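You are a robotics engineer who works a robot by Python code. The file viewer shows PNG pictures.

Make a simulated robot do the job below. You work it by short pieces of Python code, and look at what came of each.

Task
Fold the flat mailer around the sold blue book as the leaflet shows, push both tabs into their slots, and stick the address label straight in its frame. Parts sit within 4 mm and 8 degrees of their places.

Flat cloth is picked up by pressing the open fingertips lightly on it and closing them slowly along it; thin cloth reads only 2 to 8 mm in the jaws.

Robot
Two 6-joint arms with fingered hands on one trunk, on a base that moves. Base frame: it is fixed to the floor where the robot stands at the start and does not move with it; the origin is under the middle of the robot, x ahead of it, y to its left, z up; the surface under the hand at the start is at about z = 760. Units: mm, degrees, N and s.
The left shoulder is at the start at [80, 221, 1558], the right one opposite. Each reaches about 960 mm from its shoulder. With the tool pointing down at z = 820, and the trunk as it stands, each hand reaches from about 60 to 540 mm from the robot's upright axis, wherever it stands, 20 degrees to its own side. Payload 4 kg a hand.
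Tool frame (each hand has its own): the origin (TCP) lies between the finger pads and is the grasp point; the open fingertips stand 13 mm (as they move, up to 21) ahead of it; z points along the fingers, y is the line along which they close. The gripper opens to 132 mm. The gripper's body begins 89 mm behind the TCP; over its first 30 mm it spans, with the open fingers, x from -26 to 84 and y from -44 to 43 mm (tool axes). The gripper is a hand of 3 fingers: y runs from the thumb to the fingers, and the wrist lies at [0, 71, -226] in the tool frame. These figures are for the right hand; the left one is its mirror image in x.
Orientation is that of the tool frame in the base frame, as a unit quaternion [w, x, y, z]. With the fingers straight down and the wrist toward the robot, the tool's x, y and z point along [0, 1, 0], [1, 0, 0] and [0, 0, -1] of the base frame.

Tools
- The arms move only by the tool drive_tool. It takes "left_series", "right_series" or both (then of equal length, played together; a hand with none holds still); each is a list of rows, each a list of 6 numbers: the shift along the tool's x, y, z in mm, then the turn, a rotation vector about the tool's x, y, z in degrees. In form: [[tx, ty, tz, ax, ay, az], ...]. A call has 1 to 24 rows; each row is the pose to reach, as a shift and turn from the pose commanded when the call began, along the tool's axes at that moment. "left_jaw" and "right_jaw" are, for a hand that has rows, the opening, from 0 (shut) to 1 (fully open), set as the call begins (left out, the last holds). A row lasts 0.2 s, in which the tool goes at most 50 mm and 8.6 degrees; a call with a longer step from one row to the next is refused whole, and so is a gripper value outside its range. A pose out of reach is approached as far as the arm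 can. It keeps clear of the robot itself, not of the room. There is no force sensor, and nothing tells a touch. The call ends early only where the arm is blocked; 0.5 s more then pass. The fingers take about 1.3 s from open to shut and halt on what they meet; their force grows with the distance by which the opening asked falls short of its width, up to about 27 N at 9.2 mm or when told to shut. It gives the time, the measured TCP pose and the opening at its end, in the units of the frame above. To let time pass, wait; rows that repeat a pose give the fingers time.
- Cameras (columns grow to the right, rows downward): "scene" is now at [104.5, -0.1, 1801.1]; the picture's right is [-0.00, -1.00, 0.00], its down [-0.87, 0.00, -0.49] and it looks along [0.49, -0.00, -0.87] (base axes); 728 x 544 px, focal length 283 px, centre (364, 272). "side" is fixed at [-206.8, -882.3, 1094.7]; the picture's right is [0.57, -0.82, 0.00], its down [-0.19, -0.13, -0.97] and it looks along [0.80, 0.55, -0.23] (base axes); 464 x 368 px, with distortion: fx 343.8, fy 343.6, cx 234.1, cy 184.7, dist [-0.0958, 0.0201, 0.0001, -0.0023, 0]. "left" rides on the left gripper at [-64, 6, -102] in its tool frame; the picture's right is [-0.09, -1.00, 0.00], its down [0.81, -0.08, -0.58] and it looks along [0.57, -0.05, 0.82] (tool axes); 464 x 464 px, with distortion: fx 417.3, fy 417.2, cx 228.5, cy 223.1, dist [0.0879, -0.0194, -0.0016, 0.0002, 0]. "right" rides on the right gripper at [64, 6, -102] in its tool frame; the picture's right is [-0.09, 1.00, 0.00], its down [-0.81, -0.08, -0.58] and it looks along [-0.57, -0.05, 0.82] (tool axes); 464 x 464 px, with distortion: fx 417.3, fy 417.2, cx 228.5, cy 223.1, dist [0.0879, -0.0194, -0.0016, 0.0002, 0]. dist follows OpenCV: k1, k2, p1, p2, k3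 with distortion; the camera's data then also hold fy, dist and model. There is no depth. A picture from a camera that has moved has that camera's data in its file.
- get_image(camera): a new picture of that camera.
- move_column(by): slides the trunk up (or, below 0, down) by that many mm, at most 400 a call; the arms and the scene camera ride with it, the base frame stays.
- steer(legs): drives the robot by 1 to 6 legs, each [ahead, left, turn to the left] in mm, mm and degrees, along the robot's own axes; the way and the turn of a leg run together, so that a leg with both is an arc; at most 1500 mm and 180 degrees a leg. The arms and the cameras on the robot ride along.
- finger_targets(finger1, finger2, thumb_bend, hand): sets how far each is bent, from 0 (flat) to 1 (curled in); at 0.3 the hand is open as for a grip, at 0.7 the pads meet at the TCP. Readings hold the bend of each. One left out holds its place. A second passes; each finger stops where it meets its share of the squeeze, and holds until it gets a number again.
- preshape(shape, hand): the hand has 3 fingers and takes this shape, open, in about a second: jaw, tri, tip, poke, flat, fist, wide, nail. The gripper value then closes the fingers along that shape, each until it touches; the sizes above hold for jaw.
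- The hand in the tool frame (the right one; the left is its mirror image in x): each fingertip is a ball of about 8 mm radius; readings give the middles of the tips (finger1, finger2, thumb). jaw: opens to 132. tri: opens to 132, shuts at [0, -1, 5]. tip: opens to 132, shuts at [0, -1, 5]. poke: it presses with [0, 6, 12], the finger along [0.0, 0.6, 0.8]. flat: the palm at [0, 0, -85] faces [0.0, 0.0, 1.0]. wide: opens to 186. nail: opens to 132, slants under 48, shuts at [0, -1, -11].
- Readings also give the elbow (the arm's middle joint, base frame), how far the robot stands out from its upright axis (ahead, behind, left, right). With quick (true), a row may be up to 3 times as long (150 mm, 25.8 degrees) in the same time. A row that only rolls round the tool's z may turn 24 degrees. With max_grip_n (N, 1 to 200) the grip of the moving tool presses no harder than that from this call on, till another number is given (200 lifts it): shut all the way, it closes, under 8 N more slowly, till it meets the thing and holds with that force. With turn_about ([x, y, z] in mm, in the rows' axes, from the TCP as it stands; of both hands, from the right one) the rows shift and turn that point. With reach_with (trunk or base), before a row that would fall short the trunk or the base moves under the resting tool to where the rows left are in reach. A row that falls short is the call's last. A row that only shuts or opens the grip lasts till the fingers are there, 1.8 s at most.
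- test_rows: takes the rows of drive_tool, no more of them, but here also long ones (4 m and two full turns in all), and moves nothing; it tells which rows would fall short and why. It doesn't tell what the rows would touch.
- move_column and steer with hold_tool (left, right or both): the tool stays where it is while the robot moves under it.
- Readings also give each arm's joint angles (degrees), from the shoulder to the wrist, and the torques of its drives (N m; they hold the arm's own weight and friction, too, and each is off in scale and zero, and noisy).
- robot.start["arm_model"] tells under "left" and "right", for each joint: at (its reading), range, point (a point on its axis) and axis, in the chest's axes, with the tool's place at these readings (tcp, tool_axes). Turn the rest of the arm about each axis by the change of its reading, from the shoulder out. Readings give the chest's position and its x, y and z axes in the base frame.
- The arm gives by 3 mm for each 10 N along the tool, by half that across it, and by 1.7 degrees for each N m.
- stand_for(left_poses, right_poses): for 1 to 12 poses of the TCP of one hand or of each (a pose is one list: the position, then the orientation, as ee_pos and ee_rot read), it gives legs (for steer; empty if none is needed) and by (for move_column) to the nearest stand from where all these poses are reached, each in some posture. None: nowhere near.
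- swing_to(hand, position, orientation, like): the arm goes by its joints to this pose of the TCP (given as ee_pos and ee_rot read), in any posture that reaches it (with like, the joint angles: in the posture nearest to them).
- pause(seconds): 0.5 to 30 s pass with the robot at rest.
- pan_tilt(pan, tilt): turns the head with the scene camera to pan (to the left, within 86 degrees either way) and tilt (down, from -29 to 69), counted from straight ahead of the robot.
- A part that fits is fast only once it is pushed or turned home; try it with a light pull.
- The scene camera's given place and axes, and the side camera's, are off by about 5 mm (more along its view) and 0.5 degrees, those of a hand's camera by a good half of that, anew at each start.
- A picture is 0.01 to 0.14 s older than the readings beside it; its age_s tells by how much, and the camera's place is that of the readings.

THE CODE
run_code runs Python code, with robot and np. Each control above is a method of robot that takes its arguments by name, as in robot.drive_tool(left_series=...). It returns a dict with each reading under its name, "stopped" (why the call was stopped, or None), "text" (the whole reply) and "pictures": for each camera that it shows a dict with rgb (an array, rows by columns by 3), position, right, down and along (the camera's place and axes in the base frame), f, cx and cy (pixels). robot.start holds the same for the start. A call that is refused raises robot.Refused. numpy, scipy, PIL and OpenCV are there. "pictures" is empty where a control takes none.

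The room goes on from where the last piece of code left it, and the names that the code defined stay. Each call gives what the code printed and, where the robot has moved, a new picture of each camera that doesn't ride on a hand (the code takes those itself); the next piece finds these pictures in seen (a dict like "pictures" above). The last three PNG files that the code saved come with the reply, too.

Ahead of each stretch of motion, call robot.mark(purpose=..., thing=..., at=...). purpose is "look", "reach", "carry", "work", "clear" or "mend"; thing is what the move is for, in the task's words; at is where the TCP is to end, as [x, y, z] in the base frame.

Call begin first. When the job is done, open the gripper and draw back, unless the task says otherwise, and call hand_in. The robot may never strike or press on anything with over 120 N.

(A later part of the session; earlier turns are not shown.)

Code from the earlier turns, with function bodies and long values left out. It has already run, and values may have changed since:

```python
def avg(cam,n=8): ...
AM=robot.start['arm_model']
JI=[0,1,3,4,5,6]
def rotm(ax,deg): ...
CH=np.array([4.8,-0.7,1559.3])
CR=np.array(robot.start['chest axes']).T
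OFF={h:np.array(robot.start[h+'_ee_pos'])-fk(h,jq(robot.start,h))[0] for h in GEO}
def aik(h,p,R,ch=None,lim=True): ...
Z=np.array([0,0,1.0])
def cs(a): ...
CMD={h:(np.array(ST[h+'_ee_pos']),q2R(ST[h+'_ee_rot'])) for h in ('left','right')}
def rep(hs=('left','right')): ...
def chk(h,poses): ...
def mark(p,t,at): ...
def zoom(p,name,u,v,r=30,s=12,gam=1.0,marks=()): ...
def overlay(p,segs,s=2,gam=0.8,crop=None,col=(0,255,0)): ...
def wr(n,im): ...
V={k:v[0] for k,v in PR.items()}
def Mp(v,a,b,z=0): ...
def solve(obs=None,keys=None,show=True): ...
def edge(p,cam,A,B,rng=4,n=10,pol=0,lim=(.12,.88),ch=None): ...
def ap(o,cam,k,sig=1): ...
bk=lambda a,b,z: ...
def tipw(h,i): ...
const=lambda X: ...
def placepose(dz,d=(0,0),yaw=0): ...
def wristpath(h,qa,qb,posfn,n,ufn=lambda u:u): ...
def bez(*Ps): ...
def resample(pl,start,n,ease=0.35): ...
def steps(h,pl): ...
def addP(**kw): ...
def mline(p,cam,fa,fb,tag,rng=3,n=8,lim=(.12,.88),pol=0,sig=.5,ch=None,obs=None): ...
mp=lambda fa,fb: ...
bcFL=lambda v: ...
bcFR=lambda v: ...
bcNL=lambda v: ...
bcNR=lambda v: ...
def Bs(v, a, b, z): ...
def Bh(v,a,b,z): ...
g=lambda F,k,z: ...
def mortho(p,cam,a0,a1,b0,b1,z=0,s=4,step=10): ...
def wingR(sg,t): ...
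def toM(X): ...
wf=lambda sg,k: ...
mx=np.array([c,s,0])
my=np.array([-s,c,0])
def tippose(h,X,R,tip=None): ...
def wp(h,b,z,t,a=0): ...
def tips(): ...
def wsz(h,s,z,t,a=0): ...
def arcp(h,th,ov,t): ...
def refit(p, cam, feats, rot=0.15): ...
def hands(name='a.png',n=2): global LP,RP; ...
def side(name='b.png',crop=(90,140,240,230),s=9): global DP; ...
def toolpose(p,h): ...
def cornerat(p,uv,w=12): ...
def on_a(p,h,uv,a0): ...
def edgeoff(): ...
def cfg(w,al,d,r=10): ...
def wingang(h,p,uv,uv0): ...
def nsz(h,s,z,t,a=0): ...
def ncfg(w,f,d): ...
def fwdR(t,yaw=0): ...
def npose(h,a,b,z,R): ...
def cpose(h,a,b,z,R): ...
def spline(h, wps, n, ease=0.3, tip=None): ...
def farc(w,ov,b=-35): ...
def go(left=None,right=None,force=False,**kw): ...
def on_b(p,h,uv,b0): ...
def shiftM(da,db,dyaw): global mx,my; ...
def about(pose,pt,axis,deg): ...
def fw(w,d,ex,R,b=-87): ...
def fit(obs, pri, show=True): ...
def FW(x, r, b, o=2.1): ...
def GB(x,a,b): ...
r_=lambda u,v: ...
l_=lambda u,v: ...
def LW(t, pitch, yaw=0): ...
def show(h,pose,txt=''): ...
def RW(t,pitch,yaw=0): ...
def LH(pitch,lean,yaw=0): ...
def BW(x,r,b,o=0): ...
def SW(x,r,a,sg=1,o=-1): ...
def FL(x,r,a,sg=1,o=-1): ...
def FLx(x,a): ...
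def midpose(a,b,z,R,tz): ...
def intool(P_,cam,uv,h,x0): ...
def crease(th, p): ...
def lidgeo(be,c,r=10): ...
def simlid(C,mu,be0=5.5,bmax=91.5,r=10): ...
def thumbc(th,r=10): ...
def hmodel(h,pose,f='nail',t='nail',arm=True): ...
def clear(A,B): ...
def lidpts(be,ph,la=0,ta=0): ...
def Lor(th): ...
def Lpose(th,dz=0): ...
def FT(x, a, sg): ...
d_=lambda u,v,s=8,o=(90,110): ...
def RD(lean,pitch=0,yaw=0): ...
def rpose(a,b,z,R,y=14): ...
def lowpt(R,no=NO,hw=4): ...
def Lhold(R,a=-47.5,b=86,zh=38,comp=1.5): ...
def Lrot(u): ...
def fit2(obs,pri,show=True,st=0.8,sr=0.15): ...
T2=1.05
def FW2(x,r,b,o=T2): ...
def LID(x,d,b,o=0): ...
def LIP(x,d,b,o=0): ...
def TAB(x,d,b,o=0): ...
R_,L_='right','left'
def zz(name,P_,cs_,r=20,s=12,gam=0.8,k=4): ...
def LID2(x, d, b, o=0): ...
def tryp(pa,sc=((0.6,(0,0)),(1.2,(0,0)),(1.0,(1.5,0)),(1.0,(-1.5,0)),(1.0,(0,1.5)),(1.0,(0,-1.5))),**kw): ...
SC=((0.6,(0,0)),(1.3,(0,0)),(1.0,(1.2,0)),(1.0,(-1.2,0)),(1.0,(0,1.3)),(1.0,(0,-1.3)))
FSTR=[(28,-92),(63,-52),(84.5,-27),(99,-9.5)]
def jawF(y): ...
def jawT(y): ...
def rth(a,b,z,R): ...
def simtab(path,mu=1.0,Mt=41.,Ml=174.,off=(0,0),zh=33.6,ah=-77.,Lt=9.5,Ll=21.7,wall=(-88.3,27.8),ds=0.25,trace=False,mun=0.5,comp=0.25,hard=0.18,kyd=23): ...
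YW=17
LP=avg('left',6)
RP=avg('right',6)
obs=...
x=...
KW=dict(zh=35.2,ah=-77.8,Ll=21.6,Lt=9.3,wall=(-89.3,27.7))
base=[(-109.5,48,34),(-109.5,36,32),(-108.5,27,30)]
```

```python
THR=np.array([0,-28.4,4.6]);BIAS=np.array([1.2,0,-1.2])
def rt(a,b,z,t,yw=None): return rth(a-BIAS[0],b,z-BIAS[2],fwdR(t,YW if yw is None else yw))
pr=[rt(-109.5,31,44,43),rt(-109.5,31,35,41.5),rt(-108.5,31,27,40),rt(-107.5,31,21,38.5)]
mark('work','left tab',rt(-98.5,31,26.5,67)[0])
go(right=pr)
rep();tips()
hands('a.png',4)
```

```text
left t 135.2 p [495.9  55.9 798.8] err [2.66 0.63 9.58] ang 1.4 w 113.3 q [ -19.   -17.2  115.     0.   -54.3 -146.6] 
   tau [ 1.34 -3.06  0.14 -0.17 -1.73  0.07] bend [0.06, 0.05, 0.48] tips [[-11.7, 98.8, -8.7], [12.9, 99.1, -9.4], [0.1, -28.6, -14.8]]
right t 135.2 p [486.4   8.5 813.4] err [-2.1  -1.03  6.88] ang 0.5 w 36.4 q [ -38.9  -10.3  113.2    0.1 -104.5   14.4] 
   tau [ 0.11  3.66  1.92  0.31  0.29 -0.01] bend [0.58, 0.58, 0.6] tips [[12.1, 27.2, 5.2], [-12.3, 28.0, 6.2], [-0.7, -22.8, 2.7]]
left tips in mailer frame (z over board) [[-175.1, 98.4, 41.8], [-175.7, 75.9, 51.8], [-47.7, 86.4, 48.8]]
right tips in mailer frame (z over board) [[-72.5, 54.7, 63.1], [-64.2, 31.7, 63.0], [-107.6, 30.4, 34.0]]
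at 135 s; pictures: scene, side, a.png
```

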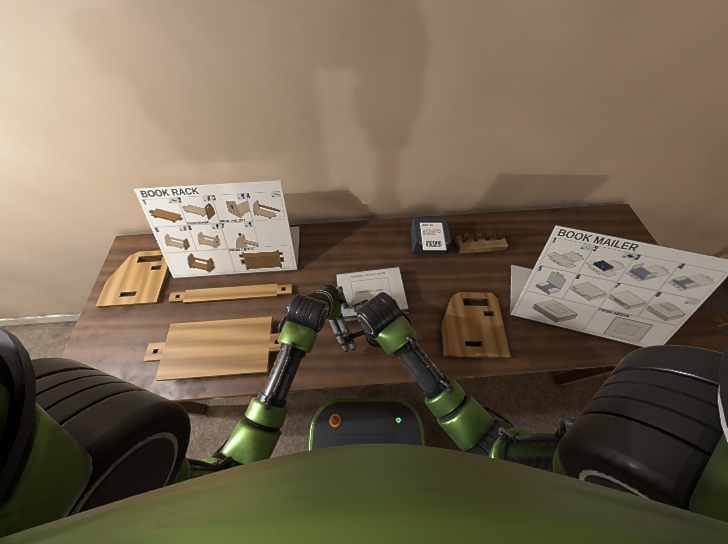

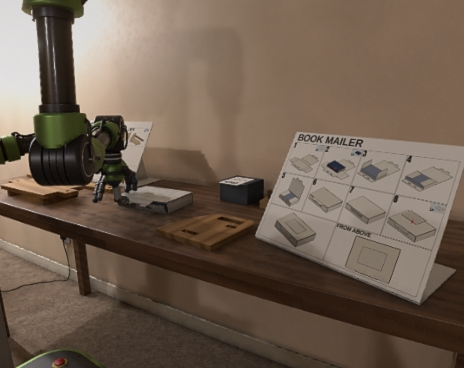

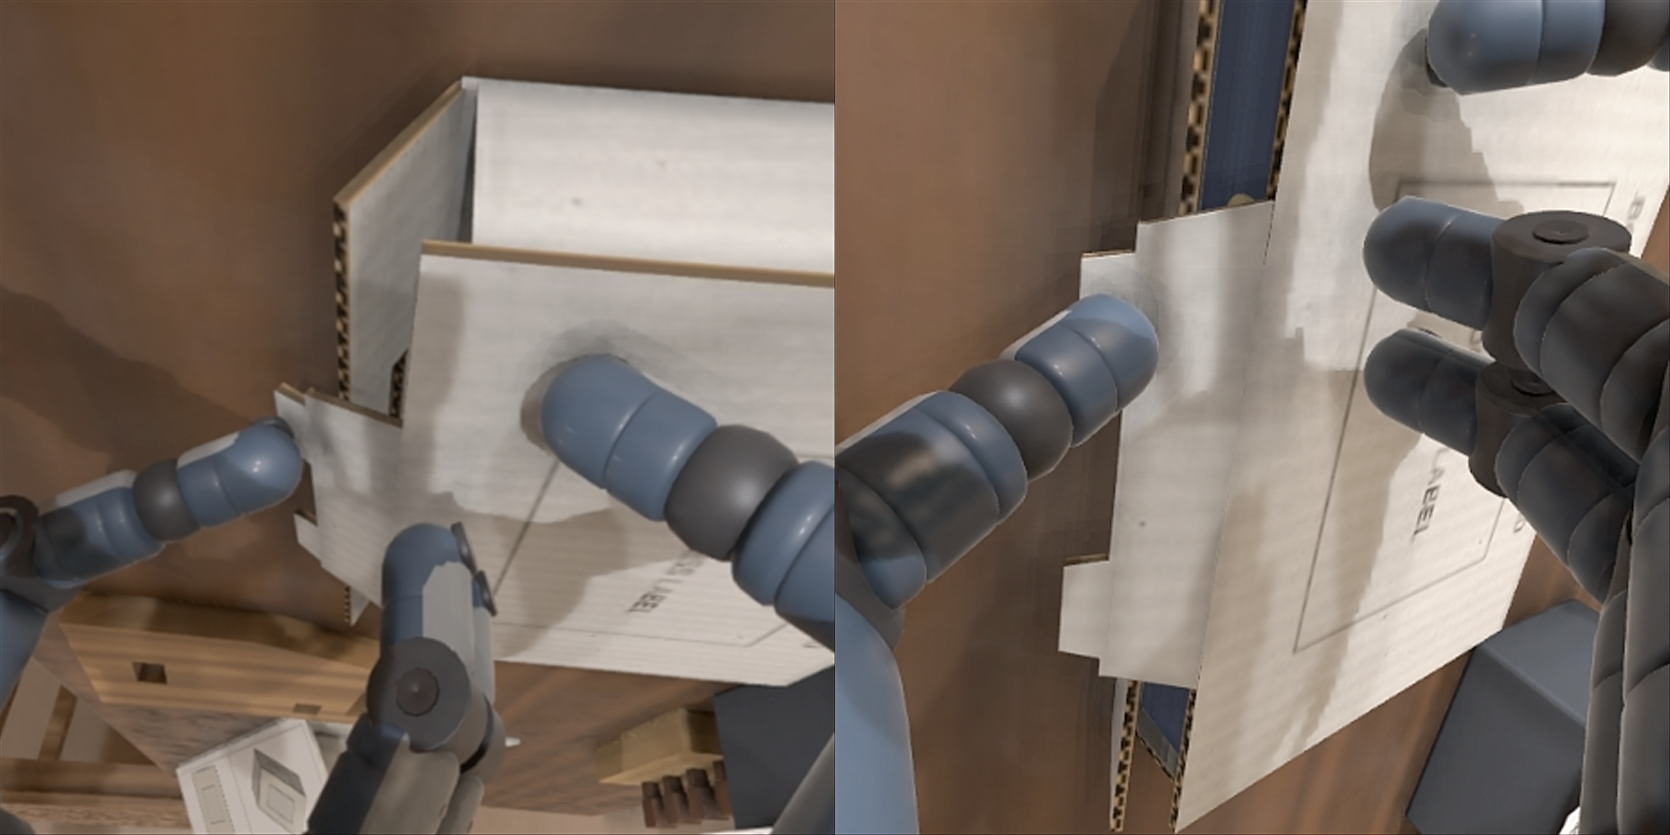

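```python
LP=avg('left',8);RP=avg('right',8)
wr('a.png',np.hstack([zoom(LP,None,185,235,45,12,0.8),zoom(LP,None,185,305,45,12,0.8)]))
wr('b.png',np.hstack([zoom(RP,None,165,145,40,12,0.9),zoom(RP,None,150,340,40,12,0.9)]))
```

```text
at 135 s; pictures: b.png
```

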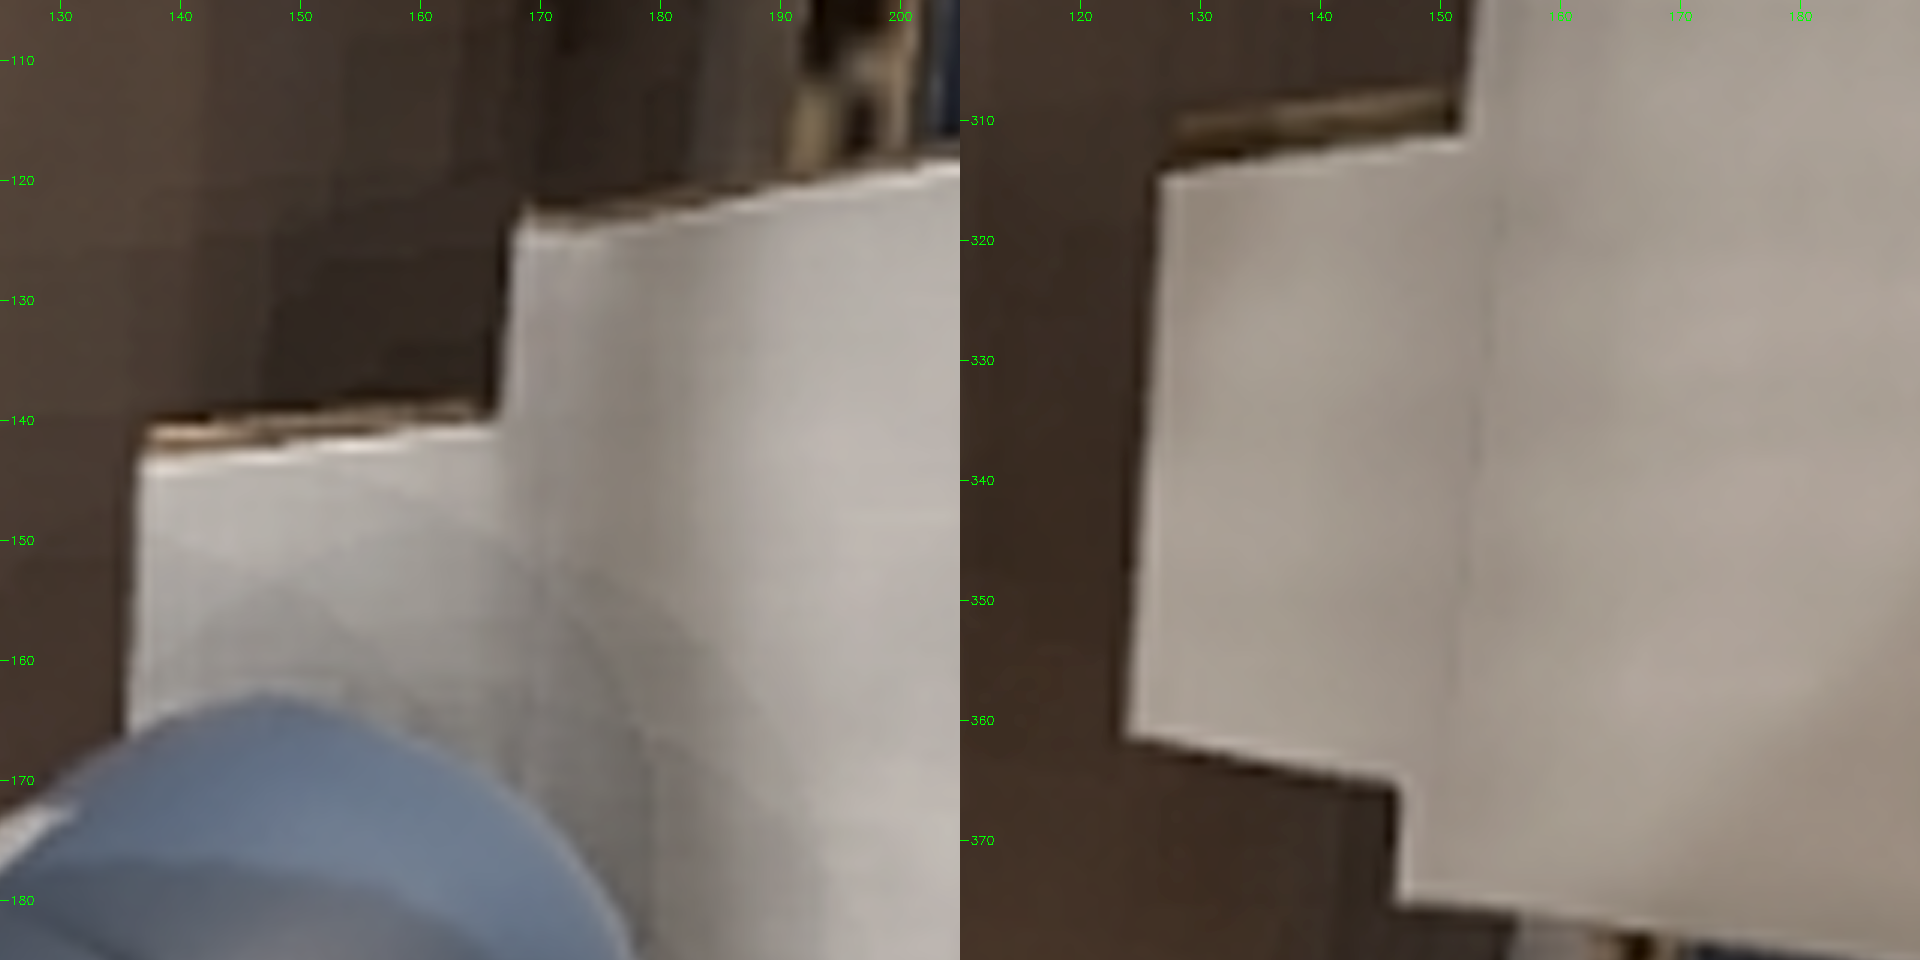

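```python
wr('c.png',np.hstack([zoom(LP,None,185,235,45,10,0.8),zoom(LP,None,185,305,45,10,0.8)]))
```

```text
at 135 s; pictures: c.png
```

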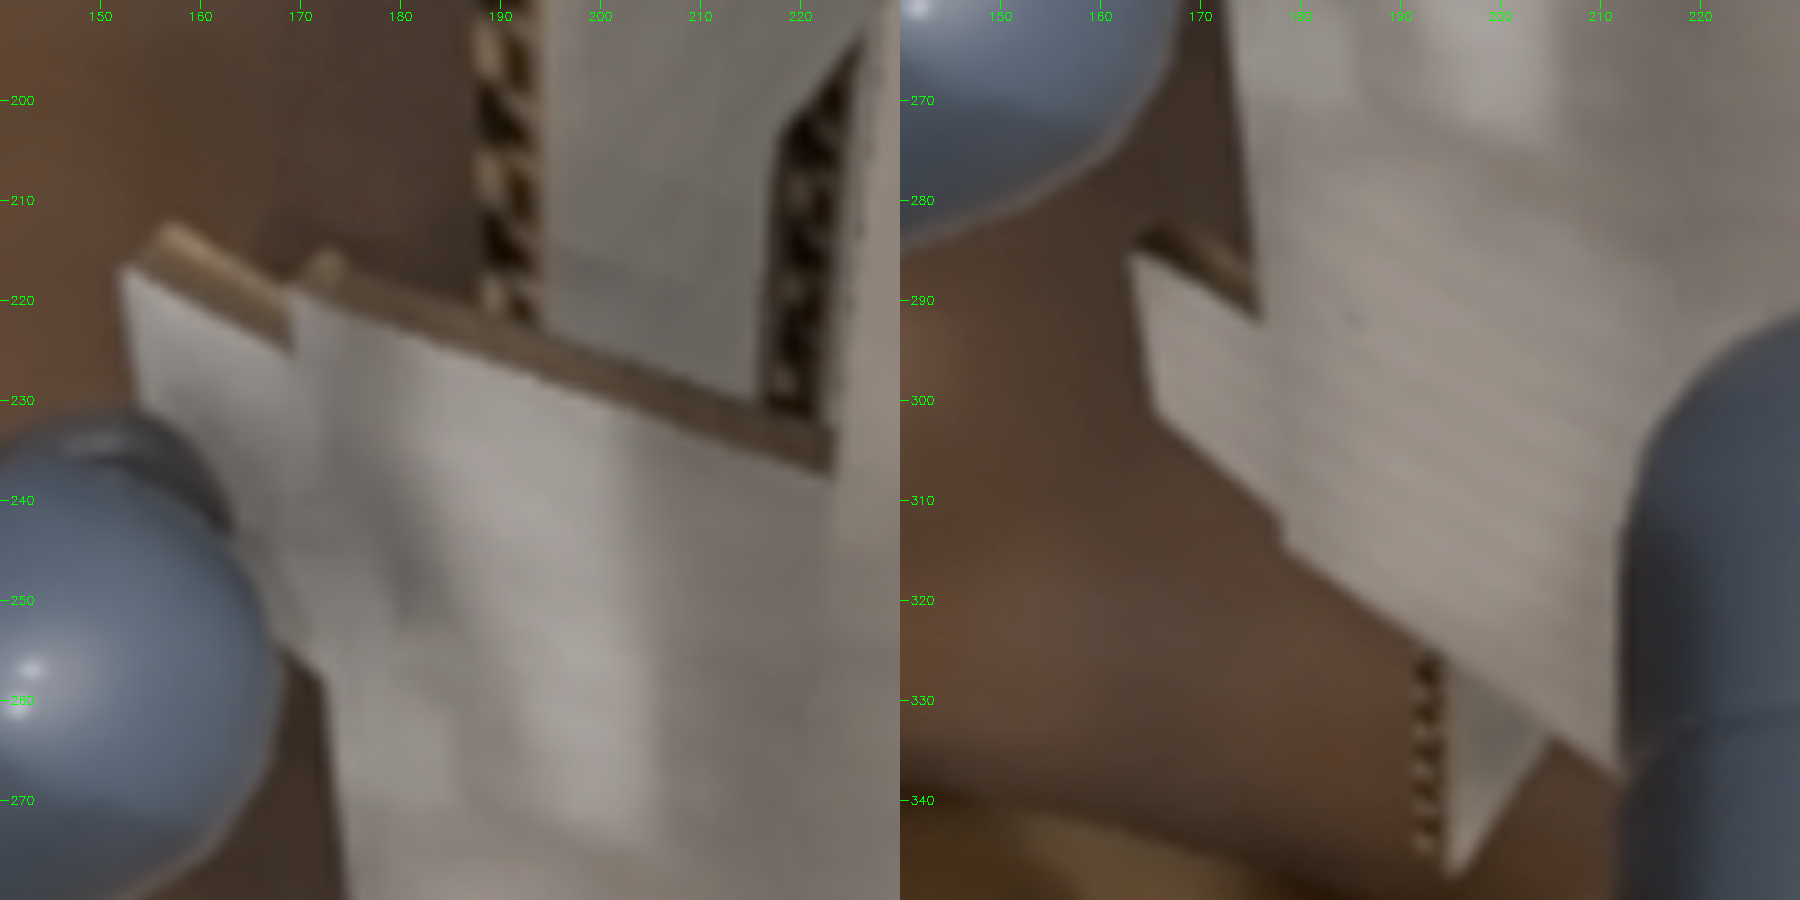

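```python
def TAB(x,d,b,o=0):
    K=LIP(x,x.get('Ll',20.8),0);c,s=cs(x['be']+x['ph']+x.get('la',0)+x.get('tl' if b>0 else 'tr',0));return (K[0]+d*c+o*s,b,K[2]+d*s-o*c)
def tabpts(x,k,b,o=T2): return TAB(x,(22.1 if k==0 else 30.9)-x['Ll'],b,o)
obs=[(LP,L_,(223.3,238),lambda x:LID(x,148.7,56.2,T2)),(LP,L_,(168.7,218.8),lambda x:tabpts(x,0,50.5)),(LP,L_,(169.4,225.7),lambda x:tabpts(x,0,45.4)),(LP,L_,(152,216.7),lambda x:tabpts(x,1,43.1)),(LP,L_,(157,212),lambda x:tabpts(x,1,43.1,-T2)),
 (LP,L_,(172.5,258),lambda x:tabpts(x,0,18.7)),(LP,L_,(176.3,292.6),lambda x:tabpts(x,0,-18.7)),(LP,L_,(162.8,285.2),lambda x:tabpts(x,1,-20.7)),(LP,L_,(165.3,301.3),lambda x:tabpts(x,1,-43.1)),(LP,L_,(178.4,314.7),lambda x:tabpts(x,0,-50.5)),
 (LP,L_,(195,348.3),lambda x:FW2(x,33.6,-104.4,-T2)),(LP,L_,l_(334,198),lambda x:FW2(x,33.6,104.4,T2),1.2),(LP,L_,l_(422,253),lambda x:LID(x,148.7,104.4,T2),1.2),(LP,L_,l_(460,80),lambda x:FW2(x,0,104.4),2),
 (LP,L_,(143.5,256.5),lambda x:(x['ta'],30.5,x['tz'])),
 (RP,R_,(167.8,123.6),lambda x:tabpts(x,0,50.5)),(RP,R_,(166.5,140.2),lambda x:tabpts(x,0,45.4)),(RP,R_,(136.6,143.3),lambda x:tabpts(x,1,43.1)),(RP,R_,(152,311.5),lambda x:tabpts(x,0,-18.7)),(RP,R_,(126.6,314.6),lambda x:tabpts(x,1,-20.7)),
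 (RP,R_,(123.8,361.6),lambda x:tabpts(x,1,-43.1)),(RP,R_,(146.7,365.2),lambda x:tabpts(x,0,-45.4)),(RP,R_,(146.3,375.4),lambda x:tabpts(x,0,-50.5)),(RP,R_,r_(1274,201),lambda x:LID(x,148.7,56.2,T2),1.2),(RP,R_,r_(1197,689),lambda x:LID(x,148.7,-56.2,T2),1.2)]
x=fit2(obs,dict(da=(-0.4,1),db=(-0.4,1),dy=(0,0.5),w=(60,4),be=(91.9,1),ph=(88.4,1),Ll=(20.8,0.3),la=(25,10),tl=(0,20),tr=(0,20),ta=(-107,5),tz=(34,5)))
print('lid front',np.round(LID(x,148.7,0),1),'wall top',np.round(FW2(x,33.6,0,0),1),'H',np.round(TAB(x,0,1),1),'tip',np.round(tabpts(x,1,1,0),1))
```

```text
da=0.3(0.6) db=-0.0(0.6) dy=-0.1(0.1) dz=-0.0(0.3) w=59.7(0.8) be=91.9(0.5) ph=88.5(0.5) Ll=20.8(0.3) la=25.9(0.9) tl=8.4(2.0) tr=4.3(1.8) ta=-108.2(0.5) tz=32.2(0.5) 
 res [0.8, 1.1, 0.4, 0.9, 0.9, 0.4, 0.3, 0.1, 0.4, 0.4, 0.5, 0.4, 0.6, 0.4, 0.0, 0.4, 0.2, 0.6, 1.4, 0.6, 0.2, 1.1, 0.6, 0.4, 0.3] 
 cam [0.1, -0.1, 0.6, 0.1, -0.0, 0.0, -0.5, -0.2, -0.3, 0.0, 0.1, 0.0]
lid front [-77.4   0.   35. ] wall top [-89.4   0.   28. ] H [-96.4   1.   25.8] tip [-104.7    1.    20. ]
at 135 s; pictures: none, as the robot has not moved
```

```python
pr=[rt(-106,32,16,38),rt(-104,33,11,38)]
Lp2=(CMD['left'][0]-Z*5,CMD['left'][1])
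go(left=[Lp2],right=pr)
rep();tips()
LP=avg('left',6);RP=avg('right',6)
wr('a.png',np.hstack([overlay(LP,[],1.8),overlay(RP,[],1.8)]))
wr('b.png',np.hstack([zoom(LP,None,185,235,45,10,0.8),zoom(LP,None,185,305,45,10,0.8)]))
```

```text
left t 136.3 p [496.8  53.7 797.3] err [ 3.56 -1.57 13.08] ang 1.8 w 111.6 q [ -18.9  -17.2  114.8    0.   -53.6 -146.7] 
   tau [ 1.98 -6.08 -3.61 -0.97 -2.71 -0.37] bend [0.06, 0.05, 0.48] tips [[-11.7, 98.8, -8.7], [12.9, 99.1, -9.4], [-0.1, -26.7, -15.6]]
right t 136.3 p [492.9  12.  796.4] err [ 1.02 -0.05  0.05] ang 0.2 w 40.3 q [ -38.5   -9.4  110.     0.4 -102.6   14.1] 
   tau [ 0.33  5.63  7.79 -0.08  0.07  0.1 ] bend [0.58, 0.58, 0.57] tips [[12.1, 27.2, 5.2], [-12.3, 28.0, 6.2], [0.2, -31.6, 4.7]]
left tips in mailer frame (z over board) [[-174.4, 96.4, 39.7], [-175.2, 73.9, 49.7], [-49.1, 84.6, 48.1]]
right tips in mailer frame (z over board) [[-65.5, 57.4, 46.0], [-57.2, 34.4, 45.7], [-106.6, 32.2, 10.2]]
at 136 s; pictures: scene, side, a.png, b.png
```

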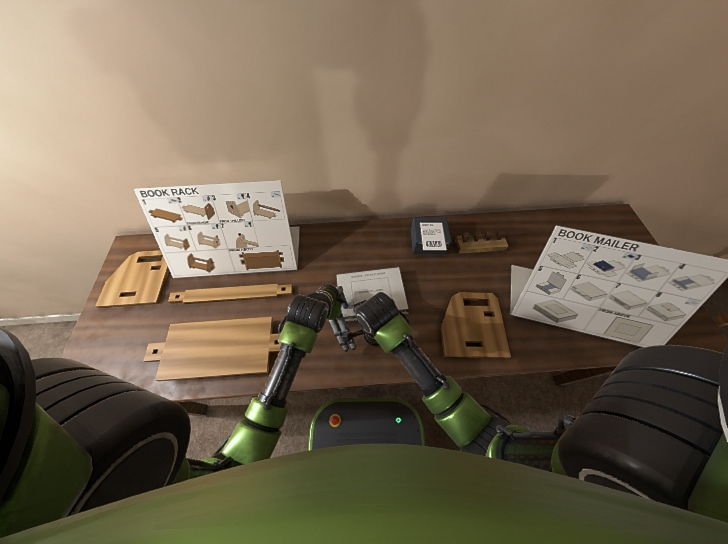

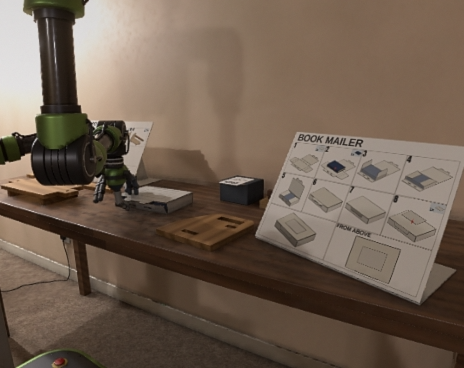

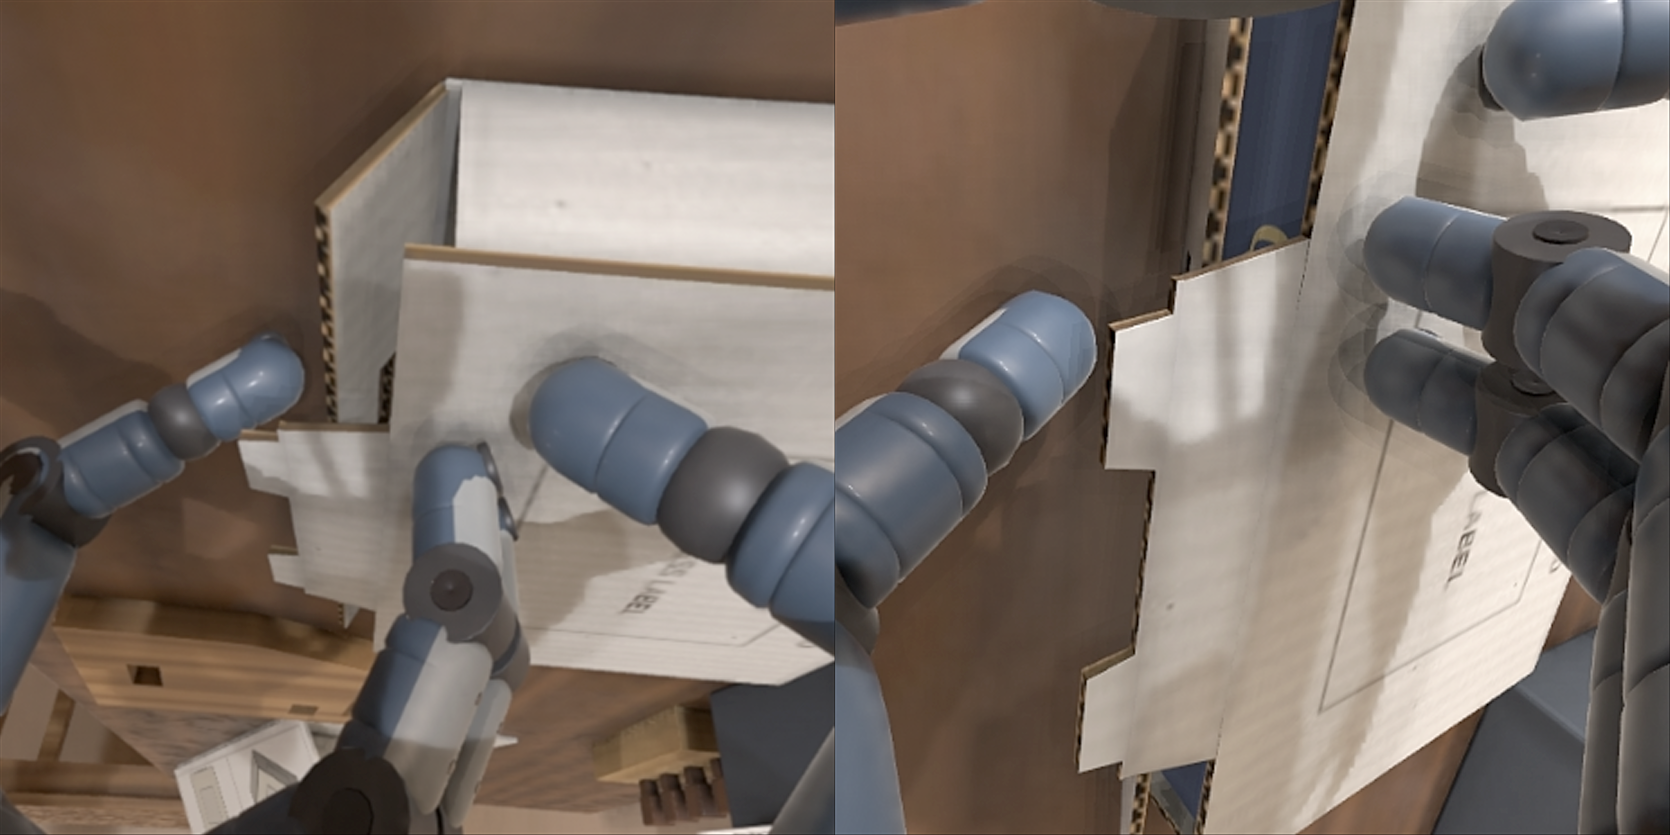

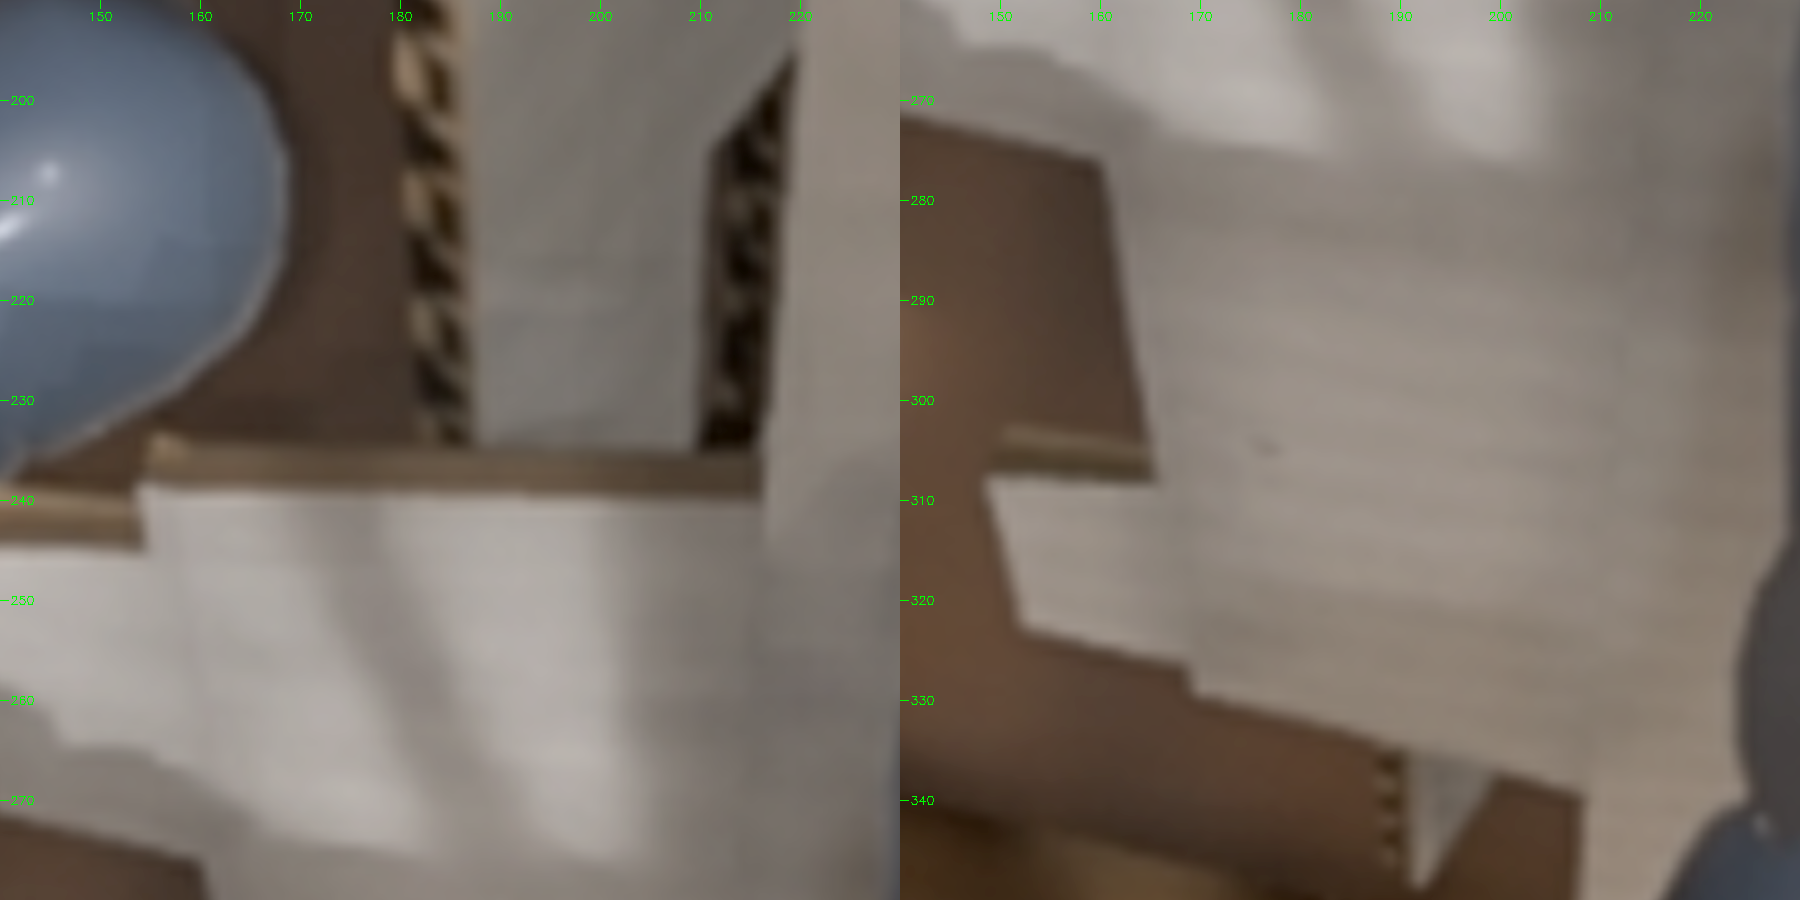

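```python
zz('a.png',LP,[(140,243),(145,272),(250,50),(182,116),(228,140),(211,360),(300,150),(440,160)])
zz('b.png',RP,[(262,132),(188,165),(156,182),(155,258),(176,262),(142,368),(165,362),(148,426)])
```

```text
at 136 s; pictures: a.png, b.png
```

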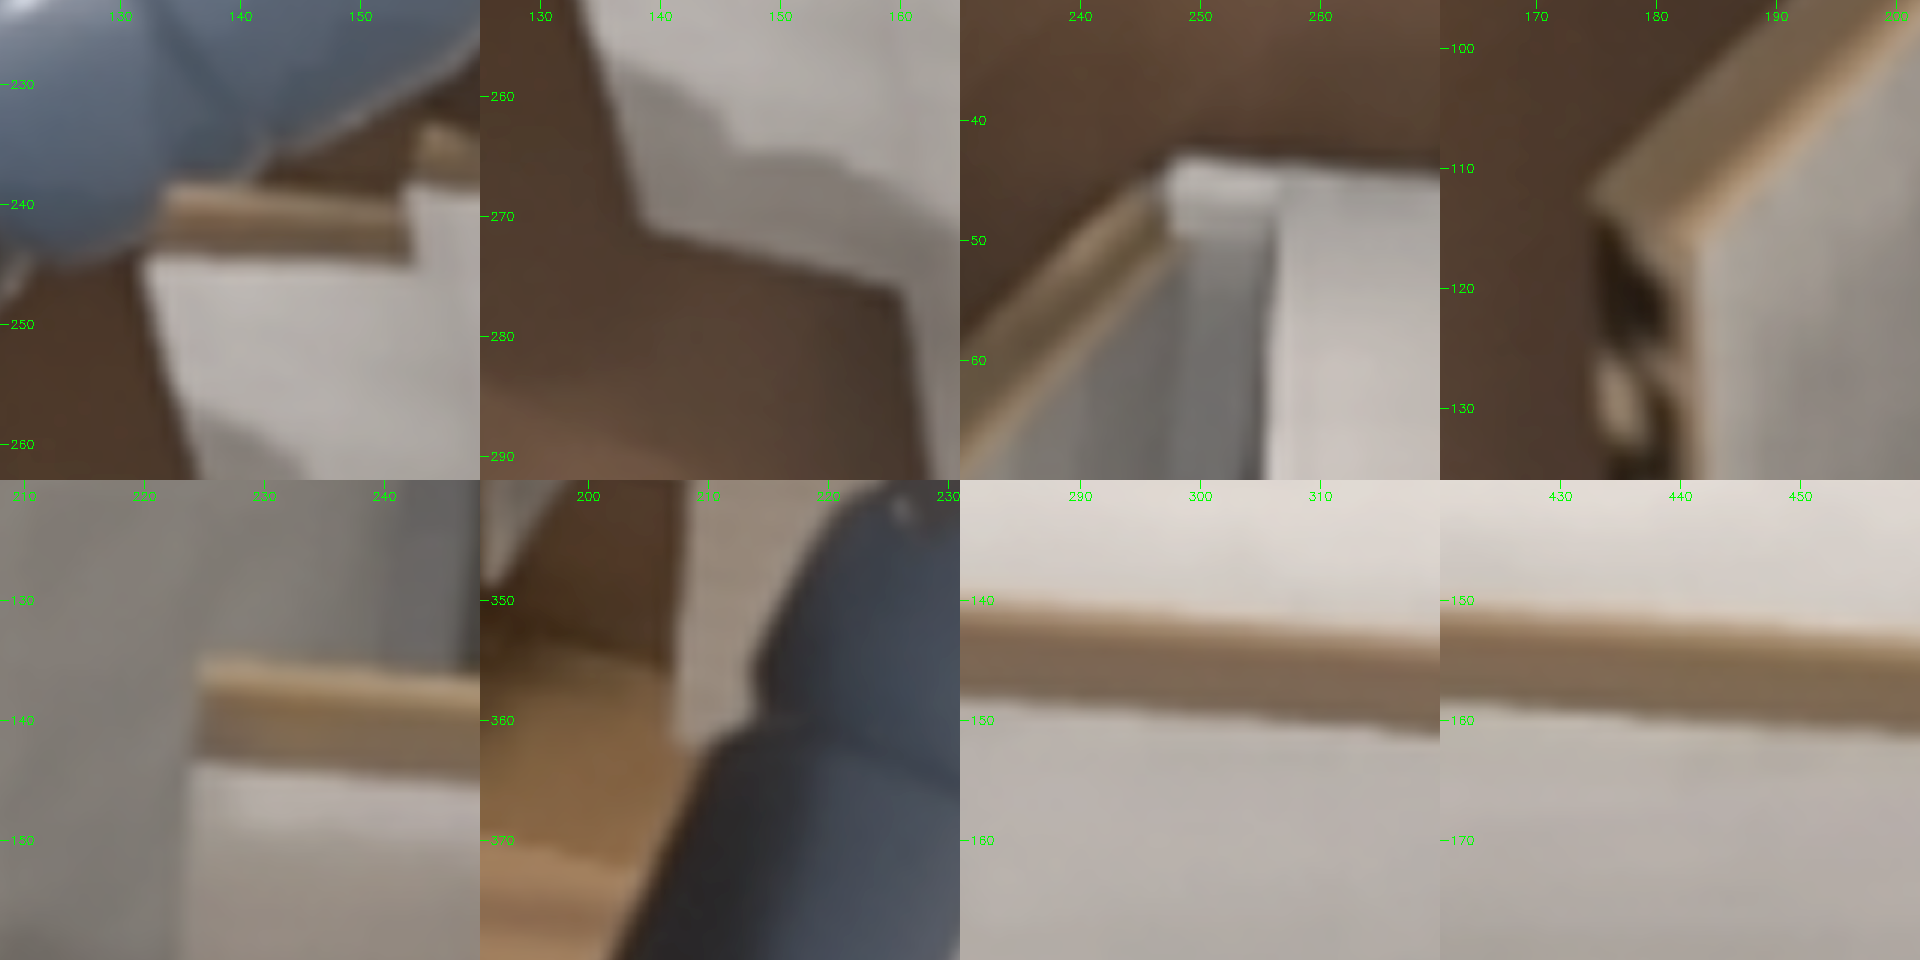

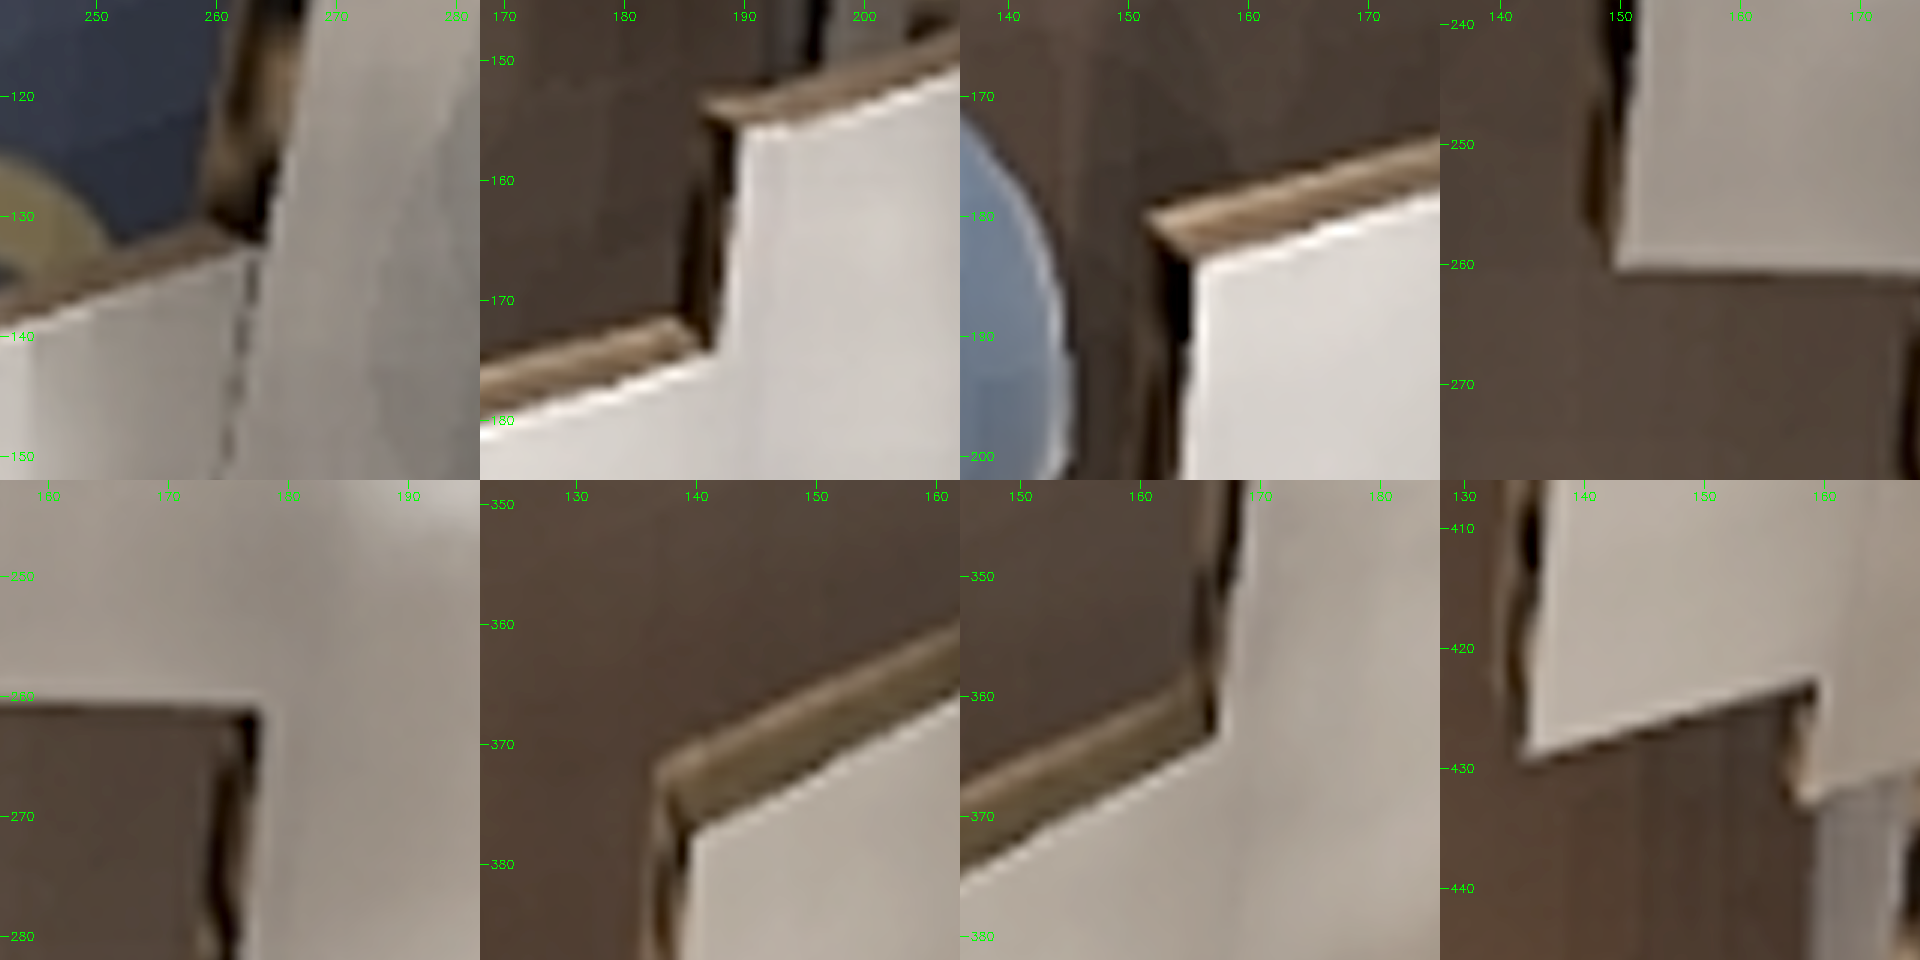

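```python
obs=[(LP,L_,(216.3,240.3),lambda x:LID(x,148.7,56.2,T2)),(LP,L_,(153.3,238.2),lambda x:tabpts(x,0,50.5)),(LP,L_,(154.6,245.3),lambda x:tabpts(x,0,45.4)),(LP,L_,(131.7,244.3),lambda x:tabpts(x,1,43.1)),(LP,L_,(138.7,271.3),lambda x:tabpts(x,1,20.7)),
 (LP,L_,(160.2,276.2),lambda x:tabpts(x,0,18.7)),(LP,L_,(165.7,308.5),lambda x:tabpts(x,0,-18.7)),(LP,L_,(148.2,307.6),lambda x:tabpts(x,1,-20.7)),(LP,L_,(152,323),lambda x:tabpts(x,1,-43.1)),(LP,L_,(169.2,329.6),lambda x:tabpts(x,0,-50.5)),(LP,L_,(208.6,339.8),lambda x:LID(x,148.7,-56.2,T2)),
 (LP,L_,(191.5,349),lambda x:FW2(x,33.6,-104.4,-T2)),(LP,L_,(174,112.2),lambda x:FW2(x,33.6,104.4,T2)),(LP,L_,(183.7,116.5),lambda x:FW2(x,33.6,104.4,-T2)),(LP,L_,(223.7,143.5),lambda x:LID(x,148.7,104.4,T2)),(LP,L_,(245,44.7),lambda x:FW2(x,0,104.4),1.5),(LP,L_,(207,361.7),lambda x:LID(x,148.7,-104.4,T2)),
 (LP,L_,np.array([[282,148.2],[318,151.3],[422,158.4],[458,161.2]]),lambda x:(LID(x,0,104.4,T2),LID(x,149,104.4,T2))),
 (RP,R_,(264,132.7),lambda x:LID(x,148.7,56.2,T2)),(RP,R_,(189.7,155.5),lambda x:tabpts(x,0,50.5)),(RP,R_,(187.8,174.4),lambda x:tabpts(x,0,45.4)),(RP,R_,(155.4,184),lambda x:tabpts(x,1,43.1)),(RP,R_,(149.3,260.4),lambda x:tabpts(x,1,20.7)),(RP,R_,(177.8,261.3),lambda x:tabpts(x,0,18.7)),
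 (RP,R_,(166.5,363.5),lambda x:tabpts(x,0,-18.7)),(RP,R_,(139.7,377.5),lambda x:tabpts(x,1,-20.7)),(RP,R_,(135.2,429.5),lambda x:tabpts(x,1,-43.1)),(RP,R_,(159.8,422.7),lambda x:tabpts(x,0,-45.4))]
x=fit2(obs,dict(da=(0,3),db=(0,2),dy=(0,1),w=(60,4),be=(91.9,1.5),ph=(88.4,1.5),Ll=(20.8,0.3),la=(5,10),tl=(0,20),tr=(0,20)))
print('lid front',np.round(LID(x,148.7,0),1),'wall top',np.round(FW2(x,33.6,0,0),1),'H',np.round(TAB(x,0,1),1),'tip',np.round(tabpts(x,1,1,0),1))
print(robot.start['text'][:3000])
```

```text
da=0.0(0.7) db=-0.1(0.6) dy=-0.1(0.1) dz=-0.1(0.3) w=59.9(0.8) be=91.9(0.6) ph=88.3(0.5) Ll=20.8(0.3) la=6.3(0.6) tl=-0.2(1.5) tr=-2.6(1.5) 
 res [1.1, 0.1, 0.1, 0.1, 0.8, 0.3, 0.5, 0.6, 0.4, 0.1, 0.1, 0.6, 2.1, 2.1, 0.5, 1.0, 0.2, 0.7, 0.8, 1.0, 0.7, 0.4, 1.4, 1.6, 0.9, 0.5, 0.5, 0.8] 
 cam [0.2, 0.3, 0.1, 0.1, 0.0, 0.1, -0.2, -0.3, 0.6, -0.0, -0.0, -0.1]
lid front [-77.4   0.   35.4] wall top [-89.3   0.   28.1] H [-98.4   1.   33. ] tip [-108.4    1.    31.9]
time_s: 0.0
left_ee_pos: [600.5, 220.3, 941.3]
left_ee_rot: [-0.001, 0.707, 0.707, -0.001]
left_grip_width: 131.9
left_shape: jaw
left_bend: [0.3, 0.3, 0.3]
left_fingertips: [[-12.0, 73.5, 4.9], [12.2, 74.1, 4.9], [0.1, -75.0, 3.7]]
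left_joint angles: [0.0, 38.8, 0.0, 37.1, 0.0, -115.8, 0.0]
left_joint torques: [2.14, 19.81, 1.87, 5.33, 0.19, -0.35, 0.21]
left_elbow: [342.7, 222.5, 1290.2]
right_ee_pos: [601.2, -221.5, 942.8]
right_ee_rot: [-0.001, 0.707, 0.707, -0.001]
right_grip_width: 132.1
right_shape: jaw
right_bend: [0.3, 0.3, 0.3]
right_fingertips: [[12.4, 73.7, 4.8], [-11.9, 74.2, 4.7], [-0.3, -74.6, 3.8]]
right_joint angles: [0.0, 38.8, 0.0, 37.3, 0.0, -115.9, 0.0]
right_joint torques: [0.06, 19.9, 0.1, 6.33, 0.05, -0.56, 0.09]
right_elbow: [341.2, -220.8, 1289.7]
trunk travel left (down, up): [-811.0, 29.0]
robot x, y, heading: [0.0, -3.2, -0.1]
stands out: [726.0, 290.0, 293.0, 293.0]
chest position: [4.8, -0.7, 1559.3]
chest axes: [[1.0, 0.0, -0.0036], [0.0, 1.0, 0.0], [0.0036, 0.0, 1.0]]
head pan, tilt: [-0.1, 60.3]
at 136 s; pictures: none, as the robot has not moved
```

```python
def jac(h,q,X):
    m=AM[h];at=np.array(m['at'],float);qq=at.copy();qq[JI]=q
    R=np.eye(3);t=np.zeros(3);J=[]
    for i in range(7):
        ax=R@np.array(m['axis'][i],float);pt=R@np.array(m['point'][i],float)+t
        if np.linalg.norm(ax)>0:
            ax/=np.linalg.norm(ax)
            if i in JI: J.append(np.cross(CR@ax,X-(CH+OFF[h]+CR@pt)))
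            Ri=rotm(ax,qq[i]-at[i]);t=Ri@(t-pt)+pt;R=Ri@R
    return np.array(J)/1000
def force(h,q,X,dtau,sg=(0.4,0.6,0.5,0.15,0.15,0.1)):
    J=jac(h,q,X);W=1/np.array(sg);F=np.linalg.lstsq(J*W[:,None],-np.array(dtau)*W,rcond=None)[0]
    print('force on the hand (a,b,z)',np.round([F@mx,F@my,F[2]],1),'resid',np.round(J@F+dtau,2));return F
force('right',[-38.9,-10.3,113.2,0.1,-104.5,14.4],Mp(V,-105,31,22),np.array([0.11,3.66,1.92,0.31,0.29,-0.01])-[0.33,5.55,7.6,-0.06,0.13,0.09])
force('left',[-18.9,-17.2,114.8,0,-53.6,-146.7],Mp(V,-49,80,37),np.array([1.98,-6.08,-3.61,-0.97,-2.71,-0.37])-[2.74,3.77,6.93,0.29,0.76,0.28])
force('right',[-47.7,-8.8,102.2,-55.7,-89.6,-34.7],Mp(V,-27,0,33),np.array([0.1,-0.7,-0.2,1.65,-0.85,-0.87])-[-0.11,6.2,7.48,-0.68,0.1,0.17])
```

```text
force on the hand (a,b,z) [-4.4 -2.9 15.6] resid [-0.03  0.94 -0.42  0.01 -0.11  0.02]
force on the hand (a,b,z) [ 3.1 -2.4 21.4] resid [-0.89  0.66  0.13 -0.28 -0.14  0.09]
force on the hand (a,b,z) [-1.2  0.6 17.4] resid [-0.22 -0.02 -0.28 -0.06 -0.    0.01]
at 136 s; pictures: none, as the robot has not moved
```

```python
tipL=tipw('left',2)-Z*10
def Lvar(dp,dz,dyaw=0):
    ps=about(CMD['left'],CMD['left'][0]+CMD['left'][1]@np.array([0,-27,-5.]),my,dp);ps=about(ps,ps[0]+ps[1]@np.array([0,-27,-5.]),Z,dyaw);return (ps[0]+Z*dz,ps[1])
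for dp,dyw in ((0,0),(5,0),(10,0),(10,-8)):
    ps=Lvar(dp,10,dyw);HLx=hmodel('left',ps,FSTR)
    print(dp,dyw,toM(ps[0]+ps[1]@np.array([12,99,-9])).round(0),aik('left',*ps)[0].round(0),[clear(hmodel('right',rt(a,35,z,t,yw),jawF(28.5),jawT(28.5)),HLx) for a,z,t,yw in ((-106,11,38,17),(-120,40,36,20),(-110,20,36,20),(-104,18,50,20),(-102,20,62,20))])
```

```text
0 0 [-178.   76.   49.] [ -19.  -17.  115.    0.  -56. -147.] [(14, 'f+12.2', 't.2'), (26, 'f+12.0', 'palm'), (17, 'f+12.2', 't.2'), (24, 'f+12.2', 't.2'), (33, 'cam', 'f+12.1')]
5 0 [-176.   76.   60.] [ -17.  -14.  114.    3.  -62. -148.] [(15, 'f+12.2', 't.2'), (24, 'f+12.1', 'f+12.0'), (17, 'f+12.2', 't.2'), (24, 'f+12.2', 't.2'), (27, 'cam', 'f+12.2')]
10 0 [-174.   76.   70.] [ -16.  -12.  113.    6.  -68. -149.] [(12, 'cam', 'f+12.1'), (22, 'f+12.0', 'f+12.0'), (18, 'f+12.2', 't.2'), (22, 'cam', 'f+12.1'), (21, 'cam', 'f+12.2')]
10 -8 [-173.   93.   70.] [ -14.  -10.  111.   12.  -70. -159.] [(14, 'f+12.2', 't.2'), (28, 'f+12.1', 'f+12.0'), (17, 'f+12.2', 't.2'), (25, 'f+12.2', 't.2'), (26, 'cam', 'f+12.2')]
at 136 s; pictures: none, as the robot has not moved
```

```python
YW=19
pr=[rt(-113,33,16,37.5,17.5),rt(-119,34,26,37,18),rt(-120,35,37,36.5),rt(-116.3,35,39.8,36)]
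chk('right',pr)
mark('mend','tabs',pr[-1][0])
go(right=pr)
rep(['right']);tips()
LP=avg('left',6);RP=avg('right',6)
wr('a.png',np.hstack([overlay(LP,[],1.8),overlay(RP,[],1.8)]))
wr('b.png',np.hstack([zoom(LP,None,135,260,45,10,0.8),zoom(RP,None,145,175,45,10,0.8)]))
```

```text
right 4 rows; end q [ -39.28   -9.34  115.48    1.09 -110.24   13.12] bad []
right t 137.6 p [479.8  12.9 824.6] err [ 0.02 -0.47  0.14] ang 0.2 w 39.3 q [ -39.4   -9.3  115.1    0.8 -109.5   13.2] 
   tau [ 0.27  6.11  7.14 -0.09 -0.06  0.12] bend [0.58, 0.58, 0.58] tips [[12.1, 27.2, 5.2], [-12.3, 28.0, 6.2], [0.2, -28.6, 3.8]]
left tips in mailer frame (z over board) [[-174.4, 96.5, 39.7], [-175.2, 74.0, 49.7], [-49.0, 84.7, 48.1]]
right tips in mailer frame (z over board) [[-78.6, 60.7, 73.4], [-69.5, 38.0, 73.1], [-118.2, 34.6, 41.6]]
at 138 s; pictures: scene, side, a.png, b.png
```

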